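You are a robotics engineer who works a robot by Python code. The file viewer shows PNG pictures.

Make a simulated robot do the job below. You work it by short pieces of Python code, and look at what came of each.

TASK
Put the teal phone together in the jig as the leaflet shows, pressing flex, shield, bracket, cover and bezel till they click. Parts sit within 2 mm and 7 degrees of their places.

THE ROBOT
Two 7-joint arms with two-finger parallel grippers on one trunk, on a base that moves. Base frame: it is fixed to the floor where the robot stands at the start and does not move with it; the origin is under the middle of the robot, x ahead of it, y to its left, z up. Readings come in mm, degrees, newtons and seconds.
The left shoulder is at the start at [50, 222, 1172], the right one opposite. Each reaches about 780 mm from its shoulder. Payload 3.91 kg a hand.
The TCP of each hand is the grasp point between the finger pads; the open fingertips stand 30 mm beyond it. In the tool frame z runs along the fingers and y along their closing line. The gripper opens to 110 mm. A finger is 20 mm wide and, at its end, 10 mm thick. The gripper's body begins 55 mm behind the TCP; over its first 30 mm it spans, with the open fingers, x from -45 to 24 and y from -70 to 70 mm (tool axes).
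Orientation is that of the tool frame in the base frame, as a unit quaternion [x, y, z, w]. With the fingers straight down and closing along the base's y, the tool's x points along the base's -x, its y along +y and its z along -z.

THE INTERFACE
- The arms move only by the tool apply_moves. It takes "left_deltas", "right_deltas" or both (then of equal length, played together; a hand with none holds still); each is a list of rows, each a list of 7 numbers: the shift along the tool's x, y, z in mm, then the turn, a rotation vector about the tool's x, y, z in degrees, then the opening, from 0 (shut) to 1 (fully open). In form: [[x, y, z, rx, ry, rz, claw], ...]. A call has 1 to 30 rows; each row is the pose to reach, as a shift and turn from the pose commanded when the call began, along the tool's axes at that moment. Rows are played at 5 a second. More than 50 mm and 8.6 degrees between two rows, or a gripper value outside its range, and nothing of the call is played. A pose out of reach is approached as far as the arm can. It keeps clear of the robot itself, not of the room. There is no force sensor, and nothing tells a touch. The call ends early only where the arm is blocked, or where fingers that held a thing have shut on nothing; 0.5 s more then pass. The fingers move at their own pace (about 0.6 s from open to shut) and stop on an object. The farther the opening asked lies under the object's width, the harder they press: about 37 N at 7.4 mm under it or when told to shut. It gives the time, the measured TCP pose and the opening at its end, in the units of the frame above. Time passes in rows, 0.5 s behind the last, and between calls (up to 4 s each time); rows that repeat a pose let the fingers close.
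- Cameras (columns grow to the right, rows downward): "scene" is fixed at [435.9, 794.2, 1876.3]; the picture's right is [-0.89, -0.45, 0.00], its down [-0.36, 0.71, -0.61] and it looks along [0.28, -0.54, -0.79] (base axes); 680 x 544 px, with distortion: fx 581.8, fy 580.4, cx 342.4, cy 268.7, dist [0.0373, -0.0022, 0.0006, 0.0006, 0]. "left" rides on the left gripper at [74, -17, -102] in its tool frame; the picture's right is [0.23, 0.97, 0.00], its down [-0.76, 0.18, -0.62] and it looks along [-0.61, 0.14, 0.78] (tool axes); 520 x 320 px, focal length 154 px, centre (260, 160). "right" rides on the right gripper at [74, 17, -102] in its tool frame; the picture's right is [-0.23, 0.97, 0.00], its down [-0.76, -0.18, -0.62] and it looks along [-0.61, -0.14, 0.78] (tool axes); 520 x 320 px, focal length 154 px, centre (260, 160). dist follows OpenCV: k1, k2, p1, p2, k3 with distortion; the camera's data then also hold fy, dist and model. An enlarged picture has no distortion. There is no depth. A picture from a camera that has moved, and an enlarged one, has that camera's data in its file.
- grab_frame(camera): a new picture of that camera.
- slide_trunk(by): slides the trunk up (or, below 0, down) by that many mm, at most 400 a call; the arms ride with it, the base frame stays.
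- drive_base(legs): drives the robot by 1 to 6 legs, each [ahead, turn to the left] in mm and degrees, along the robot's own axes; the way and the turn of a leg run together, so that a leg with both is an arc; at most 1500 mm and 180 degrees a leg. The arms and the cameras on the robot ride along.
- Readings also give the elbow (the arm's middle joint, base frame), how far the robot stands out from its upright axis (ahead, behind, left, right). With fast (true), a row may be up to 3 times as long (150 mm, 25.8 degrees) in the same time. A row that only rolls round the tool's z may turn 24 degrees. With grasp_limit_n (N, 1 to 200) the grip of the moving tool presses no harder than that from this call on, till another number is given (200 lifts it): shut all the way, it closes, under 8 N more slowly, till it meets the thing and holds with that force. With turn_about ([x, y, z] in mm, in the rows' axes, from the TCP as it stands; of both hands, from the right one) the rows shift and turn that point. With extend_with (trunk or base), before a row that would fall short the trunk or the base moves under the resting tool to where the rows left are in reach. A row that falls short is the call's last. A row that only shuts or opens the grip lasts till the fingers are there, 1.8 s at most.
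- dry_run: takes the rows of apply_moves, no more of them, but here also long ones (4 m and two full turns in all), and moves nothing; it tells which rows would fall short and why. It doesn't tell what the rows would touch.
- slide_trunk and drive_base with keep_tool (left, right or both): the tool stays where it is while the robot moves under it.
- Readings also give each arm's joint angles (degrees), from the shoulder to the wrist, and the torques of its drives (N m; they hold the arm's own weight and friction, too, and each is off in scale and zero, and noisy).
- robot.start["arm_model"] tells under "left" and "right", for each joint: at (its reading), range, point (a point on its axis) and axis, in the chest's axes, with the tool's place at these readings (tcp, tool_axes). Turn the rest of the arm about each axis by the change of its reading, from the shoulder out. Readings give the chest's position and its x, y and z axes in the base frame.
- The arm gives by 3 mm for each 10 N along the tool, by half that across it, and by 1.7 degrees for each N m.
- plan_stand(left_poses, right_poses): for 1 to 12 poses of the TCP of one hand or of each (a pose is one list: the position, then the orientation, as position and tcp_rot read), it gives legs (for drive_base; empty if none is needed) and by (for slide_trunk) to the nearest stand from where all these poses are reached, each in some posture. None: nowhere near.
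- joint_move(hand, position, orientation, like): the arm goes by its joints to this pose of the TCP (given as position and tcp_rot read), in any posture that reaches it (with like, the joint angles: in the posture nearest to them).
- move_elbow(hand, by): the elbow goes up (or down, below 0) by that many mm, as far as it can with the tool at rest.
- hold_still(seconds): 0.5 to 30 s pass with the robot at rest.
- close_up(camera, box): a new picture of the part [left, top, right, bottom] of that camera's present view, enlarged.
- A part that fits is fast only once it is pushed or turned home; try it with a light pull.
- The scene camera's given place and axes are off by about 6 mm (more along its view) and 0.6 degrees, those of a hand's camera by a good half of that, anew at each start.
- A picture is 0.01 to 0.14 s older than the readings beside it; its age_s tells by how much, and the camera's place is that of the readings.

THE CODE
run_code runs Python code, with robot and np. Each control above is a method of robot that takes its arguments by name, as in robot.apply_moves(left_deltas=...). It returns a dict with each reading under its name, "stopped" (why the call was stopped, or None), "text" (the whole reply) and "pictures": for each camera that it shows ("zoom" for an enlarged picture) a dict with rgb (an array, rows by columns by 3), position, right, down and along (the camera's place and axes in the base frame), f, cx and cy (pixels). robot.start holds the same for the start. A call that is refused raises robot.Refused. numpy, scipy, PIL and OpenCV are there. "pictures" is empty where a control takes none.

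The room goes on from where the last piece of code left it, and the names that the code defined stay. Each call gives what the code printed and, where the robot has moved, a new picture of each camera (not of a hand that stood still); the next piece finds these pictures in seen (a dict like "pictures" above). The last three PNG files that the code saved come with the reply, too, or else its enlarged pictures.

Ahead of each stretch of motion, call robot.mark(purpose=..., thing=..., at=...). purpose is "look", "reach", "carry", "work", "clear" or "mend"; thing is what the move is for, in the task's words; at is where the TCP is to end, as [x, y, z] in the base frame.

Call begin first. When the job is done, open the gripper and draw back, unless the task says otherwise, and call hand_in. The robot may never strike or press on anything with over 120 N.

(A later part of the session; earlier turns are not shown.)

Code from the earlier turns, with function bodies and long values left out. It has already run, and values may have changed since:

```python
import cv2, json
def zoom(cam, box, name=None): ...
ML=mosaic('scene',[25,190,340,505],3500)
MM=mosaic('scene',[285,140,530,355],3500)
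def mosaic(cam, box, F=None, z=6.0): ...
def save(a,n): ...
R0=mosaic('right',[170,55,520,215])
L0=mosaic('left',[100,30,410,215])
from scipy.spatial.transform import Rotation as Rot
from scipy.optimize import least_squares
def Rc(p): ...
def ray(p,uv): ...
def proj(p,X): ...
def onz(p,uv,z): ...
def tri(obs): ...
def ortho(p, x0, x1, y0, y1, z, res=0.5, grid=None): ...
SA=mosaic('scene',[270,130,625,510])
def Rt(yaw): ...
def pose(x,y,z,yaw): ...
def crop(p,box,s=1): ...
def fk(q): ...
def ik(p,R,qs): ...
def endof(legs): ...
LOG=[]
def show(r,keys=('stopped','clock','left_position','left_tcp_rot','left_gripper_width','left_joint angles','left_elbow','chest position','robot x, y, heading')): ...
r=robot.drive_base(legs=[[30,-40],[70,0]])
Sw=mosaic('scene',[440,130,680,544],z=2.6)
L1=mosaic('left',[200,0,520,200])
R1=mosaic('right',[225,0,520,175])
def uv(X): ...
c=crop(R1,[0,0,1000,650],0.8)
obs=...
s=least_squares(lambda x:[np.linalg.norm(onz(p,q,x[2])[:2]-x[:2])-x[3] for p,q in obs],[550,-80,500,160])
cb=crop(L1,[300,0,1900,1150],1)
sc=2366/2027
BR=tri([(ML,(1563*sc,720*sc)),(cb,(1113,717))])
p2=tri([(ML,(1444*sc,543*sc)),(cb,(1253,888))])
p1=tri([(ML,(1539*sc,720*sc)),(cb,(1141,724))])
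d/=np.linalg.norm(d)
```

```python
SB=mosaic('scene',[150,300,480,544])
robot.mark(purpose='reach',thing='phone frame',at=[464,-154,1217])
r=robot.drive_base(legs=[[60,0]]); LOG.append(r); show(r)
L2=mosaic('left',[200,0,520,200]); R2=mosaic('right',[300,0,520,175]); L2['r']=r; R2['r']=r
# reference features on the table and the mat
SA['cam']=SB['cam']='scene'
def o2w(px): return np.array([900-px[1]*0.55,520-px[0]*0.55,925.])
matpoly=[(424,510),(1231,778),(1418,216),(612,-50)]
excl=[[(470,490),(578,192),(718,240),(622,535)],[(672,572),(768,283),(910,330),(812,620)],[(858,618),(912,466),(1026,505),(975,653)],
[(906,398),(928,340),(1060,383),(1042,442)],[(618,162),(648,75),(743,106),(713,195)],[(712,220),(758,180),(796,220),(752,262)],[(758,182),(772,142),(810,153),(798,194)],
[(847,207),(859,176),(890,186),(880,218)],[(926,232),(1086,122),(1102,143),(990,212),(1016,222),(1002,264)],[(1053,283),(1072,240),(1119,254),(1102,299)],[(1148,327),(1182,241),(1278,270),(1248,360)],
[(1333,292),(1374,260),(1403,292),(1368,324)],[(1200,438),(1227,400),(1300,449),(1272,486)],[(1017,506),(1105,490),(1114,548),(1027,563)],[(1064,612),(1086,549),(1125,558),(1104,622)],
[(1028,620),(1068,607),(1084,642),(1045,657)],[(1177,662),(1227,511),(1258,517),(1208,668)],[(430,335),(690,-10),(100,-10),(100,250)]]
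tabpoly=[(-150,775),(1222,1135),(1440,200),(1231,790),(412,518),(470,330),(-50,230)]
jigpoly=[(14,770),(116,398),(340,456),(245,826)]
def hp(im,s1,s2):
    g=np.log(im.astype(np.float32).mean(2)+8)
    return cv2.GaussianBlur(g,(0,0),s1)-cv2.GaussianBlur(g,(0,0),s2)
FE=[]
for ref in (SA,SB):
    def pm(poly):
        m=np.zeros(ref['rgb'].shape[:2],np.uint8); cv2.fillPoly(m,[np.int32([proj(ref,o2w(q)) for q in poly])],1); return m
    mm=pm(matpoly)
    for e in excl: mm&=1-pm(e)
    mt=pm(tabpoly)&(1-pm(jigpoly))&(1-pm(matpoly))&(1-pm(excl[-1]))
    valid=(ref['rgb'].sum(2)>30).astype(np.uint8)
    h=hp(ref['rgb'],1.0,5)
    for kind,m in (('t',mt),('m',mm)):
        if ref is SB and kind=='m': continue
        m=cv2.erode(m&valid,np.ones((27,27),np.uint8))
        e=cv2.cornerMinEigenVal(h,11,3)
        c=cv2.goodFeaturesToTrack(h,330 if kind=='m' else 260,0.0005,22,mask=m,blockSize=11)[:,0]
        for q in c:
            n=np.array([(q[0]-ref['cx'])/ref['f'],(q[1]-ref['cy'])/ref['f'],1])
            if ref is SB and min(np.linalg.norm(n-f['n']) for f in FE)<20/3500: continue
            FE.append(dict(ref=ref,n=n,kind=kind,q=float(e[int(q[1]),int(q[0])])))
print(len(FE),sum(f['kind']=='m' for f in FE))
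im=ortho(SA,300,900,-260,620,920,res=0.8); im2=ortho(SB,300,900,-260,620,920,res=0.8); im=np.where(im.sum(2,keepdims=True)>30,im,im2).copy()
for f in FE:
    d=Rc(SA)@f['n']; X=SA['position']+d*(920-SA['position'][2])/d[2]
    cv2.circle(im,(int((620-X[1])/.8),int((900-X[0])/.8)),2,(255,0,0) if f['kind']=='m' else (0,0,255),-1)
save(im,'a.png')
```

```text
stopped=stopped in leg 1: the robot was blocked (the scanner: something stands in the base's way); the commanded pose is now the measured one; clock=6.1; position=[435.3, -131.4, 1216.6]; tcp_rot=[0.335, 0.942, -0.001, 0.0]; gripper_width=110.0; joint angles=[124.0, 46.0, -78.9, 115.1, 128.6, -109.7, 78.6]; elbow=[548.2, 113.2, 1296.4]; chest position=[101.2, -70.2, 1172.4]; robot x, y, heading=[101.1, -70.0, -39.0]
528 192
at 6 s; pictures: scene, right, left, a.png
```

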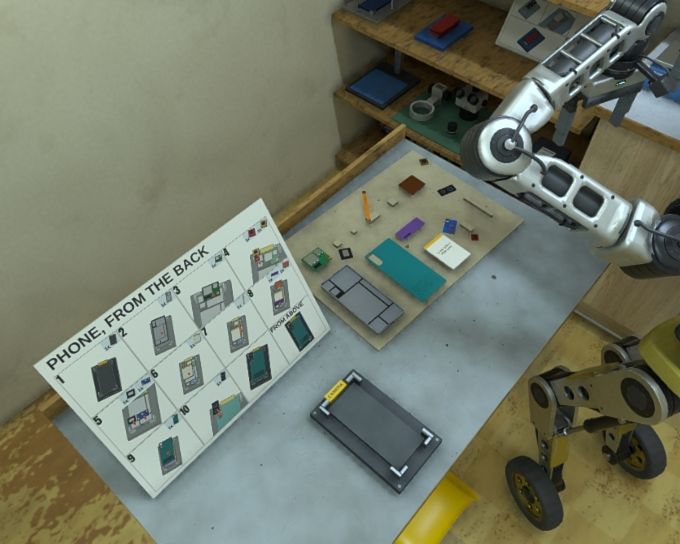

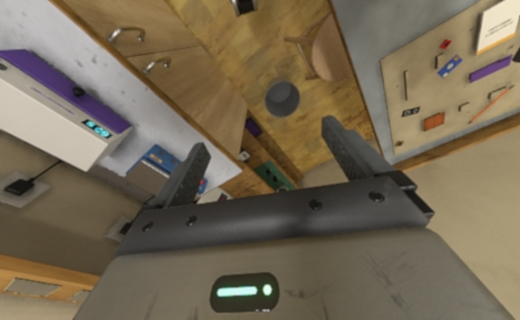

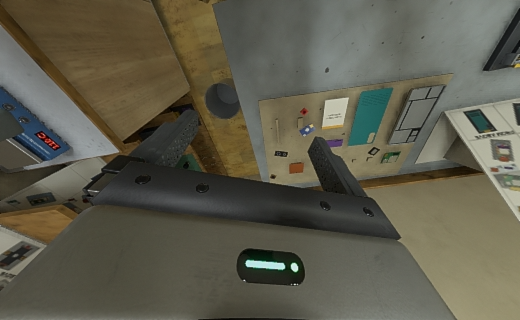

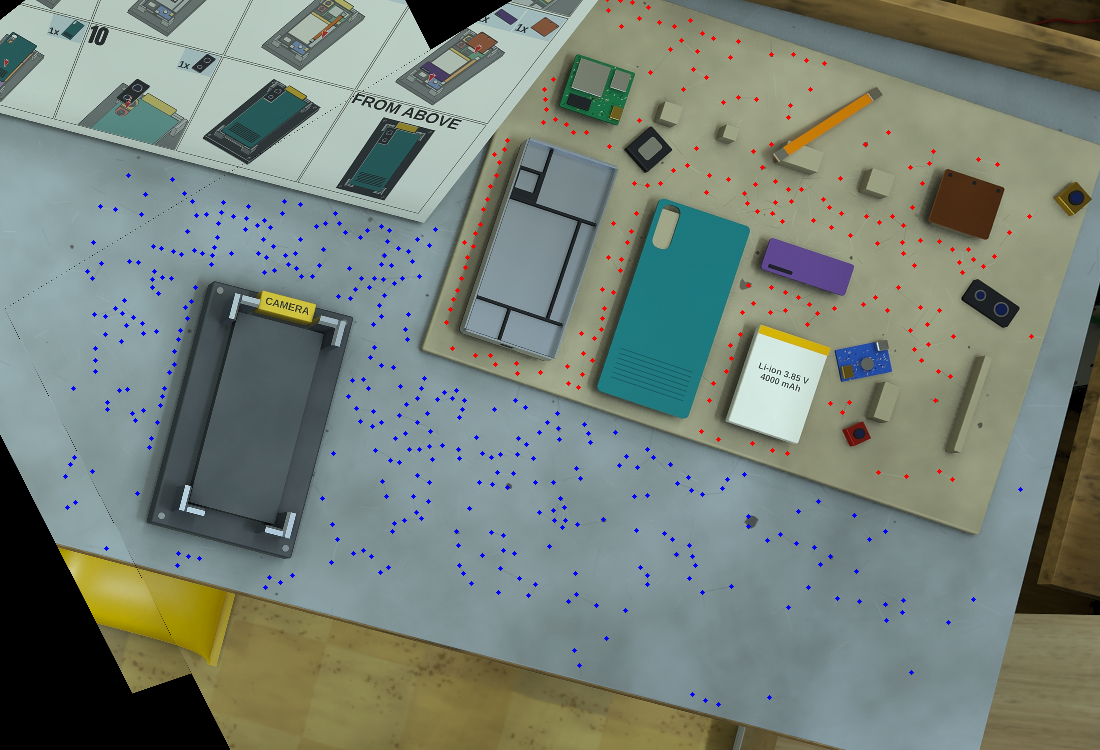

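```python
def fix(p,R,t):
    q=dict(p); q['position']=np.array(t); q['right'],q['down'],q['along']=R[:,0],R[:,1],R[:,2]; return q
def rv(v): return Rot.from_rotvec(np.radians(v)).as_matrix()
def lg(R): return np.degrees(Rot.from_matrix(R).as_rotvec())
CAL=dict(sc=np.zeros(6),left=np.zeros(6),right=np.zeros(6),zt=915.,zm=918.)
def corr(p,c=None):
    c=CAL[p['cam']] if c is None else c
    R=Rc(p); return fix(p,R@rv(c[3:]),p['position']+R@c[:3])
FN=np.array([f['n'] for f in FE]); FK=np.array([f['kind']=='m' for f in FE])
def featX(sc=None,zt=None,zm=None):
    sc=CAL['sc'] if sc is None else sc; zt=CAL['zt'] if zt is None else zt; zm=CAL['zm'] if zm is None else zm
    R=Rc(SA); t=SA['position']+R@sc[:3]; d=FN@(R@rv(sc[3:])).T
    return t+d*((np.where(FK,zm,zt)-t[2])/d[:,2])[:,None]
def SC(p): return corr(p,CAL['sc'])
def gray(p):
    if 'g' not in p: p['g']=np.log(p['rgb'].astype(np.float32).mean(2)+8)
    return p['g']
def patch(p,g,X,half,res):
    n=int(half/res); a=np.arange(-n,n+1)*res
    G=np.stack([X[0]+a[:,None]+0*a[None],X[1]+a[None]+0*a[:,None],np.full((len(a),len(a)),X[2])],-1)
    u=proj(p,G).astype(np.float32)
    im=cv2.remap(g,u[...,0],u[...,1],cv2.INTER_LINEAR,borderMode=cv2.BORDER_REPLICATE)
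    return cv2.GaussianBlur(im,(0,0),0.3/res)-cv2.GaussianBlur(im,(0,0),1.2/res)
def match(v,est,sr,thr=0.6,res=0.2):
    X=featX(); u=proj(est,X); H,W=v['rgb'].shape[:2]; out=[]; g=gray(v)
    dep=(X-est['position'])@est['along']; refs={id(SA):SC(SA),id(SB):SC(SB)}
    for i in np.where((u[:,0]>15)&(u[:,0]<W-15)&(u[:,1]>15)&(u[:,1]<H-15)&(dep>0))[0]:
        ref=FE[i]['ref']
        t=patch(refs[id(ref)],gray(ref),X[i],4.5,res); s=patch(est,g,X[i],4.5+sr,res)
        c=cv2.matchTemplate(s,t,cv2.TM_CCOEFF_NORMED); a,b=np.unravel_index(c.argmax(),c.shape)
        if c[a,b]<thr or min(a,b)<1 or max(a,b)>c.shape[0]-2: continue
        sub=s[a:a+t.shape[0],b:b+t.shape[1]]
        if not 0.4<sub.std()/t.std()<3: continue
        gx=np.array([c[a+1,b]-c[a-1,b],c[a,b+1]-c[a,b-1]])/2; hxy=(c[a+1,b+1]+c[a-1,b-1]-c[a+1,b-1]-c[a-1,b+1])/4
        Hs=-np.array([[c[a+1,b]+c[a-1,b]-2*c[a,b],hxy],[hxy,c[a,b+1]+c[a,b-1]-2*c[a,b]]]); ev=np.linalg.eigvalsh(Hs)
        if ev[0]<0.06*ev[1] or ev[0]<=0: continue
        d=(np.array([a,b])+np.linalg.solve(Hs,gx)-(c.shape[0]-1)/2)*res
        out.append((i,*proj(est,X[i]+[d[0],d[1],0]),c[a,b],d[0],d[1]))
    return np.array(out).reshape(-1,6)
def locate(v,sr=3,est=None,verbose=True):
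    est=est or corr(v); X=featX()
    for k,s_ in enumerate((sr,1.0)):
        m=match(v,est,s_,res=0.3 if s_>5 else 0.2)
        if k==0:
            tol=3.5 if sr>5 else 1.0
            D=np.linalg.norm(m[:,None,4:]-m[None,:,4:],axis=2); m=m[D[(D<tol).sum(1).argmax()]<tol*1.3]
        idx=m[:,0].astype(int); R0_=Rc(est); t0=est['position']
        def f(x): return np.r_[(proj(fix(v,R0_@rv(x[3:]),t0+x[:3]),X[idx])-m[:,1:3]).ravel(),x[:3]*.05,x[3:]*.2]
        s=least_squares(f,np.zeros(6),loss='soft_l1',f_scale=0.5); s=least_squares(f,s.x,loss='cauchy',f_scale=0.7)
        est=fix(v,R0_@rv(s.x[3:]),t0+s.x[:3])
    e=np.linalg.norm(s.fun[:-6].reshape(-1,2),axis=1)
    v['m']=m[e<2.5]; v['R']=Rc(est); v['t']=est['position']
    if verbose: print('locate n=%d med=%.2f px; shift from reported'%(len(v['m']),np.median(e)),v['t']-corr(v)['position'],lg(v['R']@Rc(corr(v)).T))
    return est
def E(v): return SC(v) if v['cam']=='scene' else fix(v,v['R'],v['t'])
VIEWS=[L0,R0,L1,R1,L2,R2]
for v in VIEWS: locate(v,sr=14)
def BA():
    n=len(VIEWS); Rr=[Rc(v) for v in VIEWS]
    def f(x):
        sc,ml,mr,zt,zm=x[:6],x[6:12],x[12:18],x[18],x[19]; X=featX(sc,zt,zm); o=[]; pr=[]
        for k,v in enumerate(VIEWS):
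            y=x[20+6*k:26+6*k]; R=v['R']@rv(y[3:]); t=v['t']+y[:3]; m=v['m']
            c=(X[m[:,0].astype(int)]-t)@R; e=(c[:,:2]/c[:,2:]*v['f']+[v['cx'],v['cy']]-m[:,1:3])
            e=e/np.sqrt(0.3**2+(0.07*v['f']/c[:,2:])**2); o.append((e/(1+(e**2).sum(1,keepdims=True)/4)**.25).ravel())
            c=ml if v['cam']=='left' else mr
            pr.append(np.r_[(t-v['position']-Rr[k]@c[:3])/0.7,lg((Rr[k]@rv(c[3:])).T@R)/0.08])
        return np.concatenate(o+[sc/[6,6,10,.6,.6,.6],ml/[3,3,4,.35,.35,.35],mr/[3,3,4,.35,.35,.35]]+pr)
    x0=np.r_[CAL['sc'],CAL['left'],CAL['right'],CAL['zt'],CAL['zm'],np.zeros(6*n)]
    s=least_squares(f,x0,method='lm'); x=s.x
    CAL.update(sc=x[:6],left=x[6:12],right=x[12:18],zt=x[18],zm=x[19])
    for k,v in enumerate(VIEWS):
        y=x[20+6*k:26+6*k]; v['R']=v['R']@rv(y[3:]); v['t']=v['t']+y[:3]
    sd=np.sqrt(np.diag(np.linalg.inv(s.jac.T@s.jac)))
    print(CAL,'\nsd',sd[:20]); return s.fun[-6*n:].reshape(-1,6)*[.7,.7,.7,.08,.08,.08]
BA()
for v in VIEWS: locate(v,sr=2,est=E(v))
print(BA())
save(np.zeros((8,8,3),np.uint8),'a.png')
```

```text
locate n=127 med=0.24 px; shift from reported [-6.02 -2.72 15.63] [ 0.27  0.58 -0.17]
locate n=177 med=0.36 px; shift from reported [-9.79 -3.62  5.98] [-0.01 -0.16  0.17]
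locate n=153 med=0.47 px; shift from reported [-7.79 -3.6  11.79] [ 0.34  0.2  -0.17]
locate n=48 med=0.78 px; shift from reported [-6.27 -9.79 17.89] [0.22 1.45 0.17]
locate n=141 med=0.52 px; shift from reported [-6.51 -2.8  11.63] [ 0.37  0.18 -0.2 ]
locate n=66 med=0.23 px; shift from reported [-11.74 -11.2    6.84] [0.15 0.14 0.39]
{'sc': array([ 1.9 ,  0.73,  6.8 , -0.13, -0.55,  0.13]), 'left': array([ 0.43,  3.06, -1.79,  0.17, -0.05,  0.19]), 'right': array([-2.09, -1.9 ,  1.29, -0.09,  0.02, -0.21]), 'zt': np.float64(905.5189382636454), 'zm': np.float64(911.1932607603925)} 
sd [4.14 2.65 4.43 0.02 0.11 0.14 1.57 1.78 2.36 0.05 0.12 0.14 1.22 1.71 2.26 0.05 0.12 0.14 3.35 3.34]
locate n=149 med=0.12 px; shift from reported [ 0.2   0.53 -0.62] [-0.02 -0.    0.02]
locate n=254 med=0.21 px; shift from reported [ 0.06 -0.41  0.49] [ 0.03 -0.06  0.02]
locate n=247 med=0.22 px; shift from reported [-0.45 -0.89  0.09] [ 0.06  0.06 -0.01]
locate n=85 med=0.30 px; shift from reported [ 0.46 -0.1  -0.13] [0.06 0.18 0.01]
locate n=241 med=0.24 px; shift from reported [0.92 0.12 0.71] [ 0.03  0.06 -0.04]
locate n=74 med=0.32 px; shift from reported [-0.36  0.53  0.21] [-0.04 -0.06 -0.06]
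{'sc': array([ 2.57,  0.7 ,  8.22, -0.11, -0.53,  0.13]), 'left': array([ 0.15,  3.18, -1.87,  0.19, -0.05,  0.19]), 'right': array([-2.23, -1.87,  1.06, -0.09,  0.04, -0.21]), 'zt': np.float64(906.2594199021096), 'zm': np.float64(912.2458981560002)} 
sd [4.13 2.62 4.4  0.01 0.11 0.14 1.57 1.78 2.36 0.05 0.12 0.14 1.22 1.7  2.26 0.05 0.12 0.14 3.35 3.33]
[[ 0.11  0.35 -0.47 -0.01 -0.01 -0.02]
 [ 0.06 -0.39  0.41 -0.07  0.02  0.  ]
 [-0.74 -0.66  0.05  0.02  0.02  0.01]
 [ 0.23  0.01 -0.69  0.11 -0.02 -0.06]
 [ 0.53  0.42  0.58 -0.   -0.02  0.02]
 [-0.16  0.3   0.19 -0.05  0.    0.05]]
at 6 s; pictures: a.png
```

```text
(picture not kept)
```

```python
Ms=[Rot.from_quat(v['r']['left_tcp_rot']).as_matrix().T@Rc(v) for v in (L0,L1,L2)]
MR=Rot.from_matrix(Ms).mean().as_matrix(); MT=np.array([74.,-17.,-102.]); print(MR.T)
print([Rot.from_quat(v['r']['left_tcp_rot']).as_matrix().T@(v['position']-v['r']['left_position']) for v in (L0,L1,L2)])
def intool(v):
    c=CAL['left']; return fix(v,MR@rv(c[3:]),MT+MR@c[:3])
def ony(p,q,y):
    d=ray(p,q); return p['position']+d*(y-p['position'][1])/d[1]
t=intool(L0)
for q,y in [((588,487),-55),((591,602),-55),((1290,636),55),((1243,730),55),((447,822),-55),((1338,963),55)]: print(ony(t,q,y))
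def gam(a,g=0.55): return (255*(a/255.)**g).astype(np.uint8)
a=crop(L0,[360,450,640,730],2.5)['rgb']; b=crop(L0,[1210,610,1490,890],2.5)['rgb']
save(gam(np.hstack([a,b])),'a.png')
```

```text
[[ 0.23  0.97 -0.  ]
 [-0.76  0.18 -0.62]
 [-0.61  0.14  0.78]]
[array([  74.9,  -17.4, -102.6]), array([  73.45,  -16.33, -100.82]), array([  73.32,  -17.13, -101.42])]
[ 15.87 -55.    18.05]
[ -2.11 -55.    18.42]
[10.13 55.   30.46]
[-9.32 55.   30.08]
[ -2.34 -55.   -30.98]
[ -9.91  55.   -23.35]
at 6 s; pictures: a.png
```

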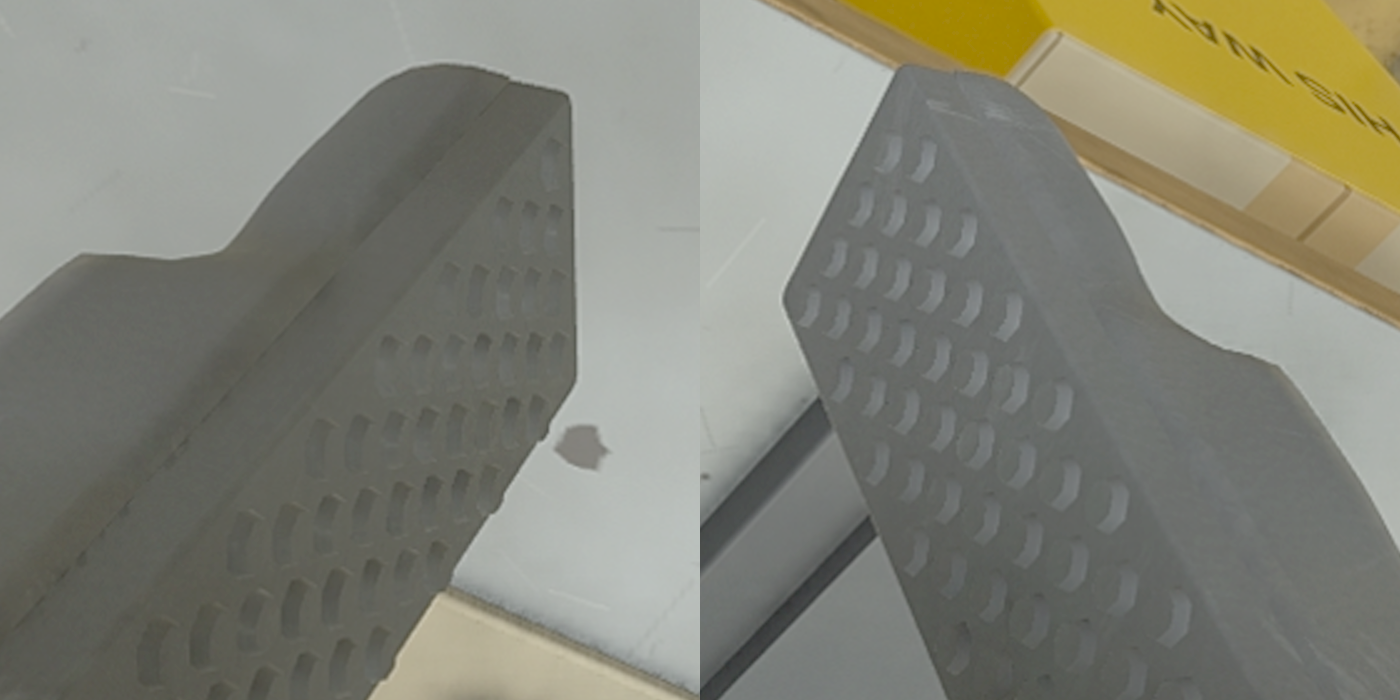

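```python
MM['cam']='scene'; ML['cam']='scene'
cb=crop(E(L1),[300,0,1900,1150],1); cf=crop(E(MM),[190,730,740,1200],2.4); mm=E(MM)
for n,a,b in [('frame BL',(888,1045),(1119,571)),('frame BR',(1265,713),(924,596)),('TR',(435,48),(798,906)),('TL',(58,340),(945,893)),('ribT',(890,795),(1007,649)),('rib2',(607,298),(856,822))]:
    print(n,tri([(cf,a),(cb,b)]))
for n,a,b in [('batt',(1010,779),(560,641)),('batt',(1114,686),(424,657)),('batt',(941,561),(409,817)),('batt',(833,648),(529,804)),('red',(1140,581),(306,720)),('gold',(835,127),(129,1089)),('bez big',(991,294),(159,955)),('bez sm',(948,312),(194,959)),('shield',(727,245),(264,1061)),('sub',(1000,517),(324,820)),('spk',(365,680),(714,942)),('main',(258,705),(786,964)),('riser',(314,620),(689,991))]:
    print(n,tri([(mm,a),(cb,b)]))
def orthoF(p,F,x0,x1,y0,y1,z,res=0.1,grid=None):
    # F=(x,y,yaw): top view in that frame
    Rb=Rot.from_euler('z',F[2],degrees=True).as_matrix()
    q=fix(p,Rb.T@Rc(p),Rb.T@(p['position']-[F[0],F[1],0]))
    return ortho(q,x0,x1,y0,y1,z,res,grid)
save(np.hstack([orthoF(E(v),(572,420,-14),-110,110,-70,70,928,0.25,20) for v in (SA,R0)]),'a.png')
```

```text
frame BL (array([641.79, 258.51, 926.91]), [0.4, 0.4])
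frame BR (array([618.87, 188.27, 925.58]), [0.47, 0.47])
TR (array([768.47, 139.69, 928.47]), [0.05, 0.05])
TL (array([792.54, 208.  , 928.09]), [0.55, 0.55])
ribT (array([659.12, 222.23, 925.78]), [0.64, 0.64])
rib2 (array([727.93, 166.51, 925.96]), [0.25, 0.25])
batt (array([571.51,  49.62, 923.68]), [0.27, 0.27])
batt (array([553.37,  -4.77, 923.16]), [0.26, 0.26])
batt (array([627.55, -29.34, 925.94]), [0.32, 0.32])
batt (array([646.61,  24.5 , 925.25]), [0.28, 0.28])
red (array([562.02, -59.41, 917.28]), [0.36, 0.36])
gold (array([ 749.87, -230.93,  917.66]), [0.19, 0.19])
bez big (array([ 661.83, -174.01,  914.46]), [0.07, 0.07])
bez sm (array([ 672.97, -157.39,  914.7 ]), [0.1, 0.1])
shield (array([ 760.36, -146.61,  921.23]), [0.12, 0.12])
sub (array([617.76, -66.77, 916.16]), [0.13, 0.13])
spk (array([788.46, 104.9 , 916.23]), [0.42, 0.42])
main (array([814.04, 136.49, 923.78]), [0.04, 0.04])
riser (array([817.02,  89.47, 918.41]), [0.53, 0.53])
at 6 s; pictures: a.png
```

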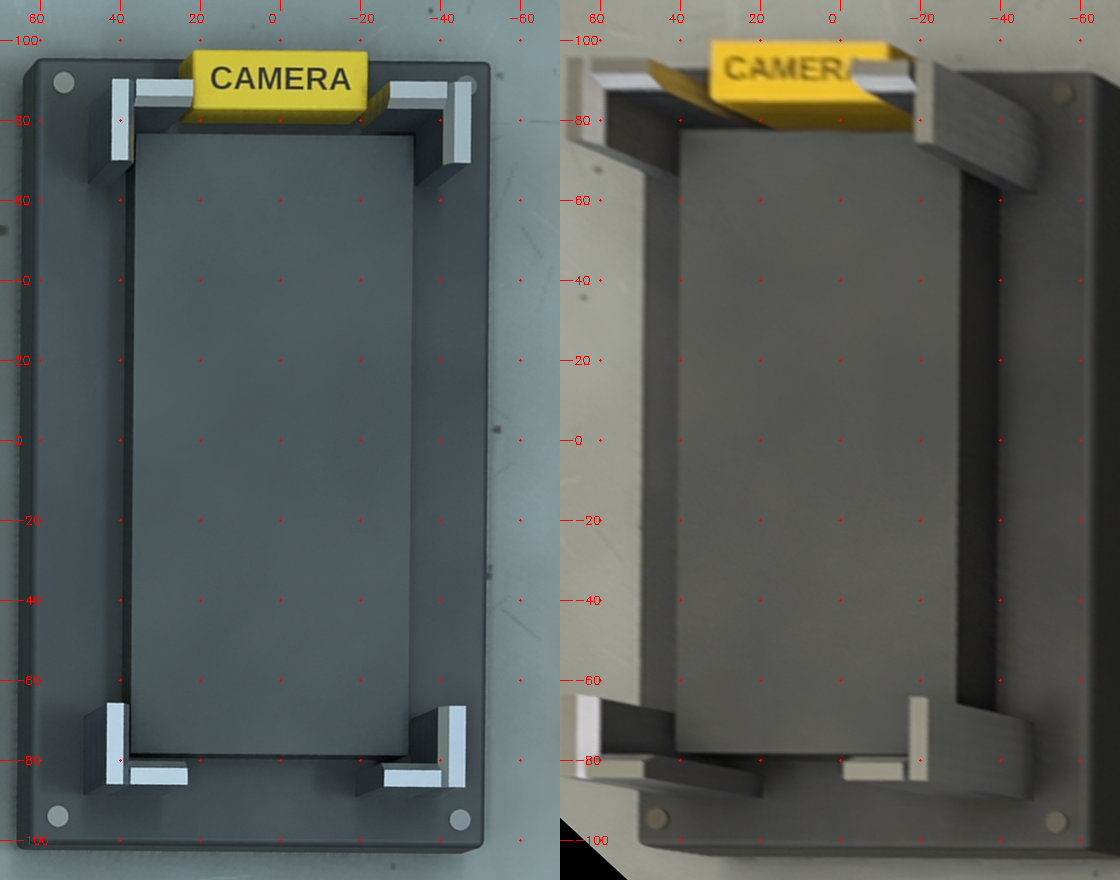

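```python
def toolpose(v):
    c=CAL['left']; Rm=MR@rv(c[3:]); tm=MT+MR@c[:3]
    R=v['R']@Rm.T; return v['t']-R@tm,R
RD=Rt(0).as_matrix()
def ypr(R): return Rot.from_matrix(R@RD.T).as_euler('ZYX',degrees=True)
p_,R_=toolpose(L2); C=dict(p=p_,R=R_,w=110.); print(p_,ypr(R_))
def RY(yaw,pitch=0,roll=0): return Rot.from_euler('ZYX',[yaw,pitch,roll],degrees=True).as_matrix()@RD
def plan(wps,vmax=45,wmax=8,acc=16,blend=40,vend=None):
    # wps: rows of [x,y,z,yaw,opening(,pitch,roll)]
    a=ypr(C['R']); y0=a[0]+360*round((C.get('yaw',a[0])-a[0])/360)
    W=np.array([[*C['p'],y0,C['w'],a[1],a[2]]]+[list(w)+[0]*(7-len(w)) for w in wps],float)
    pts=[W[0]]
    for i in range(1,len(W)-1):
        la=np.linalg.norm(W[i,:3]-W[i-1,:3])+1e-6; lb=np.linalg.norm(W[i+1,:3]-W[i,:3])+1e-6
        A=W[i]+(W[i-1]-W[i])*min(.5,blend/la); B=W[i]+(W[i+1]-W[i])*min(.5,blend/lb)
        for s in np.linspace(0,1,15): pts.append((1-s)**2*A+2*s*(1-s)*W[i]+s*s*B)
    pts.append(W[-1]); pts=np.array(pts); d=np.diff(pts,axis=0)
    ds=np.maximum.reduce([np.linalg.norm(d[:,:3],axis=1),np.linalg.norm(d[:,[3,5,6]],axis=1)*vmax/wmax,np.full(len(d),1e-6)])
    S=np.r_[0,np.cumsum(ds)]; g=np.linspace(0,S[-1],2001); gm=(g[1:]+g[:-1])/2
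    v=np.minimum(vmax,np.minimum(np.sqrt(2*acc*gm),np.sqrt(2*(vend or acc)*(S[-1]-gm))))
    tt=np.r_[0,np.cumsum(np.diff(g)/v)]; n=max(1,int(np.ceil(tt[-1])))
    ss=np.interp(np.linspace(0,tt[-1],n+1)[1:],tt,g)
    return np.stack([np.interp(ss,S,pts[:,k]) for k in range(7)],1)
def rows_of(P): return [[*map(float,C['R'].T@(q[:3]-C['p'])),*map(float,lg(C['R'].T@RY(q[3],q[5],q[6]))),float(np.clip(q[4]/110,0,1))] for q in P]
def play(P,**kw):
    global r
    P=np.array([list(w)+[0]*(7-len(w)) for w in P],float)
    for i in range(0,len(P),30):
        Q=P[i:i+30]; r=robot.apply_moves(left_deltas=rows_of(Q),**kw); r.pop('pictures',None); LOG.append(r)
        C.update(p=Q[-1,:3].copy(),R=RY(Q[-1,3],Q[-1,5],Q[-1,6]),w=Q[-1,4],yaw=Q[-1,3])
        if r['stopped']: print(r['text']); raise RuntimeError('stopped')
    print('rows',len(P),'cmd',C['p'],round(C['yaw'],2),'| read',r['left_position'],ypr(Rot.from_quat(r['left_tcp_rot']).as_matrix()),'w',r['left_gripper_width'],'q',r['left_joint angles'],'tq',r['left_joint torques'],'chest',r['chest position'])
    return r
def dry(P): print(robot.dry_run(left_deltas=rows_of(P[:30]))['text'])
P=plan([[690,180,1040,-19,98],[705.4,198.6,988,-18.2,94]]); print(len(P)); dry(P)
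```

```text
[ 436.33 -131.45 1216.61] [-39.14  -0.04  -0.07]
14
every row is in reach
at 6 s; pictures: scene
```

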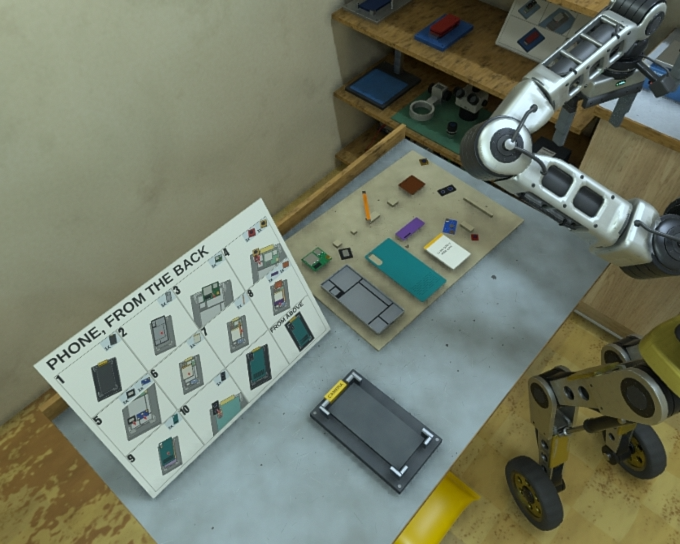

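```python
import time
def snap(box=(60,0,460,195),sr=3):
    v=mosaic('left',box); v['r']=r; v['C']=dict(C)
    locate(v,sr=sr); p,R=toolpose(v)
    print('seen tool',p,ypr(R),' minus cmd',p-C['p'],ypr(R)-ypr(C['R']))
    return v
def view(v,box,s):  # box in the camera's own pixels
    k=v['f']/154.4
    return crop(v,[(box[0]-260)*k+v['cx'],(box[1]-160)*k+v['cy'],(box[2]-260)*k+v['cx'],(box[3]-160)*k+v['cy']],s)
robot.mark(purpose='reach',thing='phone frame',at=[705.4,198.6,988])
play(P)
t0=time.time(); V1=snap(); print(time.time()-t0)
save(view(V1,[130,0,400,195],0.9),'a.png')
```

```text
rows 14 cmd [705.4 198.6 988. ] -18.2 | read [705.6, 200.0, 988.6] [-18.19   0.17   0.32] w 95.1 q [108.8, 100.0, -104.0, 89.4, 86.4, -94.7, 10.7] tq [2.62, -6.18, 7.95, 0.99, 0.05, -0.11, -0.01] chest [101.2, -70.2, 1172.9]
locate n=87 med=0.29 px; shift from reported [-3.21 -1.12  1.82] [ 0.01  0.02 -0.22]
seen tool [702.32 198.5  989.99] [-18.22   0.     0.24]  minus cmd [-3.08 -0.1   1.99] [-0.02  0.    0.24]
9.521945238113403
at 9 s; pictures: scene, left, a.png
```

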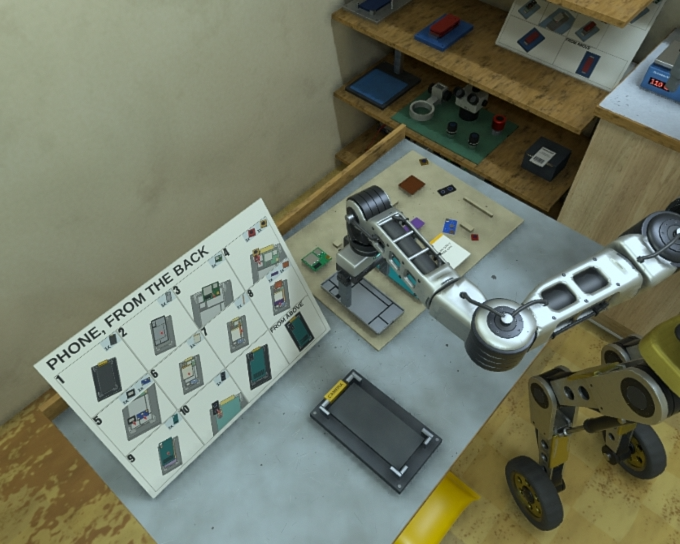

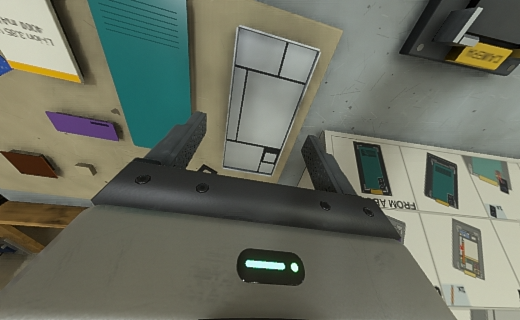

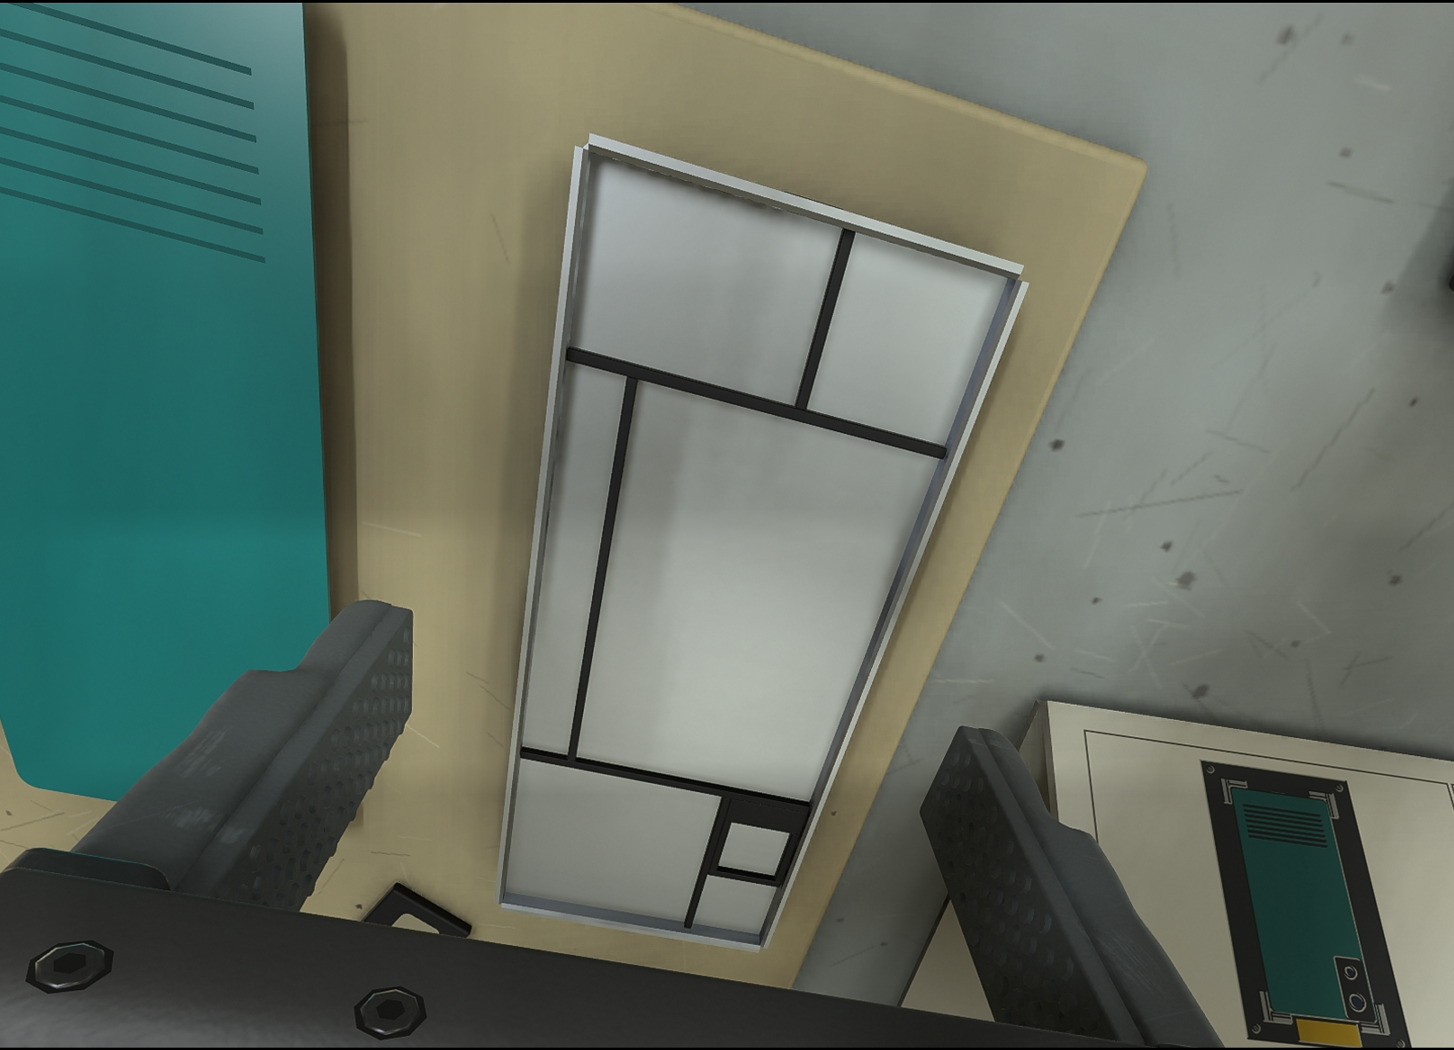

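```python
VIEWS.append(V1); print(BA())
p,R=toolpose(V1); print(p,ypr(R))
S1=mosaic('scene',[310,255,400,335])
s1=E(S1); c0=proj(s1,p+R@[0,50,22]); cs=crop(s1,[c0[0]-70,c0[1]-70,c0[0]+70,c0[1]+70],4)
t=intool(V1); ca=proj(t,[0,-52,27]); cb_=proj(t,[0,50,27])
ca=crop(E(V1),[ca[0]-93,ca[1]-93,ca[0]+93.7,ca[1]+93.7],3); cb_=crop(E(V1),[cb_[0]-93,cb_[1]-93,cb_[0]+93.7,cb_[1]+93.7],3)
def hs(ims):
    h=max(i.shape[0] for i in ims); return np.hstack([np.pad(i,((0,h-i.shape[0]),(0,0),(0,0))) for i in ims])
print(cs['rgb'].shape,ca['rgb'].shape)
save(gam(hs([cs['rgb'],ca['rgb'],cb_['rgb']]),.7),'a.png')
```

```text
{'sc': array([-3.96,  2.12,  2.89, -0.1 , -0.51,  0.16]), 'left': array([ 1.56,  4.45, -0.02,  0.2 , -0.11,  0.26]), 'right': array([-1.61, -0.81,  2.7 , -0.09,  0.01, -0.18]), 'zt': np.float64(902.4204968039072), 'zm': np.float64(908.4543179123286)} 
sd [1.92 1.91 2.55 0.01 0.06 0.08 1.15 1.63 2.11 0.04 0.07 0.09 1.01 1.61 2.05 0.05 0.08 0.09 2.56 2.55]
[[ 0.22  0.6  -0.5  -0.01  0.03 -0.07]
 [ 0.01 -0.23  0.4  -0.07  0.02  0.01]
 [-0.62 -0.71  0.02  0.02  0.05 -0.03]
 [ 0.17 -0.02 -0.69  0.11 -0.02 -0.06]
 [ 0.78  0.25  0.55 -0.01  0.01 -0.02]
 [-0.09  0.14  0.2  -0.05  0.    0.05]
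 [-0.52 -0.07  0.07  0.02 -0.1   0.14]]
[705.02 199.63 988.24] [-18.16  -0.     0.24]
(560, 560, 3) (560, 560, 3)
at 9 s; pictures: a.png
```

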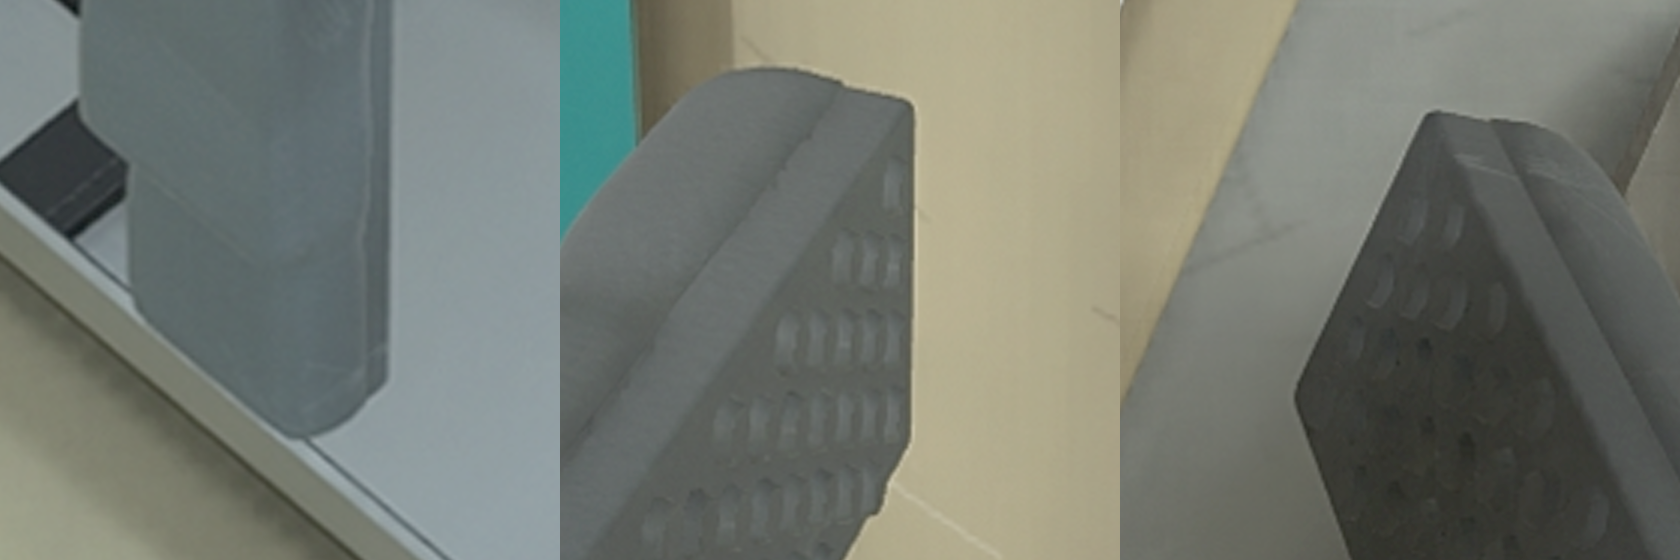

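```python
X,e=tri([(cs,(389,380)),(cb_,(312,112))]); print(X,e,R.T@(X-p))
zt_=(R.T@(X-p))[2]
def totool(v,p,R): return fix(v,R.T@Rc(v),R.T@(v['position']-p))
for vv,q in [(ca,(353,103)),(ca,(351,444)),(cb_,(312,112)),(cb_,(175,398))]: print(onz(totool(vv,p,R),q,zt_))
for q in [(588,487),(591,602),(1290,636),(1243,730)]: print(onz(intool(L0),q,zt_))
print(intool(L0)['position'])
for k in range(3): print(robot.grab_frame(camera='left').get('left_gripper_width'))
save(np.zeros((8,8,3),np.uint8),'a.png')
```

```text
[710.57 248.27 960.63] [0.02, 0.02] [ 9.89 47.83 27.81]
[  9.87 -48.67  27.81]
[ -9.26 -48.51  27.81]
[ 9.88 47.84 27.81]
[-9.39 47.79 27.81]
[ 10.   -56.07  27.81]
[ -9.06 -55.97  27.81]
[ 9.81 55.02 27.81]
[-9.4  55.19 27.81]
[  70.97  -14.7  -104.79]
None
None
None
at 9 s; pictures: a.png
```

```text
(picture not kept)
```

```python
CAMT=np.array([70.67,-14.3,-102.6])
def BA():
    n=len(VIEWS); Rr=[Rc(v) for v in VIEWS]
    def f(x):
        sc,ml,mr,zt,zm=x[:6],x[6:12],x[12:18],x[18],x[19]; X=featX(sc,zt,zm); o=[]; pr=[]
        for k,v in enumerate(VIEWS):
            y=x[20+6*k:26+6*k]; R=v['R']@rv(y[3:]); t=v['t']+y[:3]; m=v['m']
            c=(X[m[:,0].astype(int)]-t)@R; e=(c[:,:2]/c[:,2:]*v['f']+[v['cx'],v['cy']]-m[:,1:3])
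            e=e/np.sqrt(0.3**2+(0.07*v['f']/c[:,2:])**2); o.append((e/(1+(e**2).sum(1,keepdims=True)/4)**.25).ravel())
            c=ml if v['cam']=='left' else mr
            pr.append(np.r_[(t-v['position']-Rr[k]@c[:3])/0.7,lg((Rr[k]@rv(c[3:])).T@R)/0.08])
        return np.concatenate(o+[sc/[6,6,10,.6,.6,.6],(MT+MR@ml[:3]-CAMT)/0.02,ml[3:]/.35,mr/[3,3,4,.35,.35,.35]]+pr)
    x0=np.r_[CAL['sc'],CAL['left'],CAL['right'],CAL['zt'],CAL['zm'],np.zeros(6*n)]
    s=least_squares(f,x0,method='lm'); x=s.x
    CAL.update(sc=x[:6],left=x[6:12],right=x[12:18],zt=x[18],zm=x[19])
    for k,v in enumerate(VIEWS):
        y=x[20+6*k:26+6*k]; v['R']=v['R']@rv(y[3:]); v['t']=v['t']+y[:3]
    sd=np.sqrt(np.diag(np.linalg.inv(s.jac.T@s.jac)))
    print(CAL,'\nsd',sd[:20]); return s.fun[-6*n:].reshape(-1,6)*[.7,.7,.7,.08,.08,.08]
BA(); p,R=toolpose(V1); print(p,ypr(R))
a1=view(E(V1),[130,0,400,195],0.9); cf=crop(E(MM),[190,730,740,1200],2.4)
for a,b in [((890,795),(804,405)),((607,298),(572,759)),((268,380),(718,867)),((342,437),(731,823)),((433,50),(503,904))]: print(tri([(cf,a),(a1,b)]))
F0=(707.5,199.5,-18.2); zf=CAL['zm']+10
save(np.hstack([orthoF(E(v),F0,-86,86,-44,44,zf,0.14,10) for v in (SA,V1,L2)]),'a.png')
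```

```text
{'sc': array([-4.55,  3.56,  4.1 , -0.1 , -0.52,  0.16]), 'left': array([ 1.87,  3.39,  1.93,  0.2 , -0.1 ,  0.26]), 'right': array([-1.35, -1.92,  4.5 , -0.09,  0.02, -0.19]), 'zt': np.float64(900.0603947471121), 'zm': np.float64(906.0976030474008)} 
sd [1.1  0.62 1.28 0.01 0.05 0.06 0.02 0.02 0.02 0.04 0.06 0.07 0.61 0.6  0.57 0.05 0.07 0.08 0.6  0.6 ]
[705.12 199.67 988.17] [-18.16  -0.     0.24]
(array([664.07, 225.26, 919.6 ]), [0.19, 0.19])
(array([734.12, 168.86, 919.96]), [0.32, 0.32])
(array([771.12, 201.15, 918.18]), [0.3, 0.3])
(array([757.2 , 205.46, 918.4 ]), [0.08, 0.08])
(array([774.79, 142.79, 923.04]), [0.25, 0.25])
at 9 s; pictures: a.png
```

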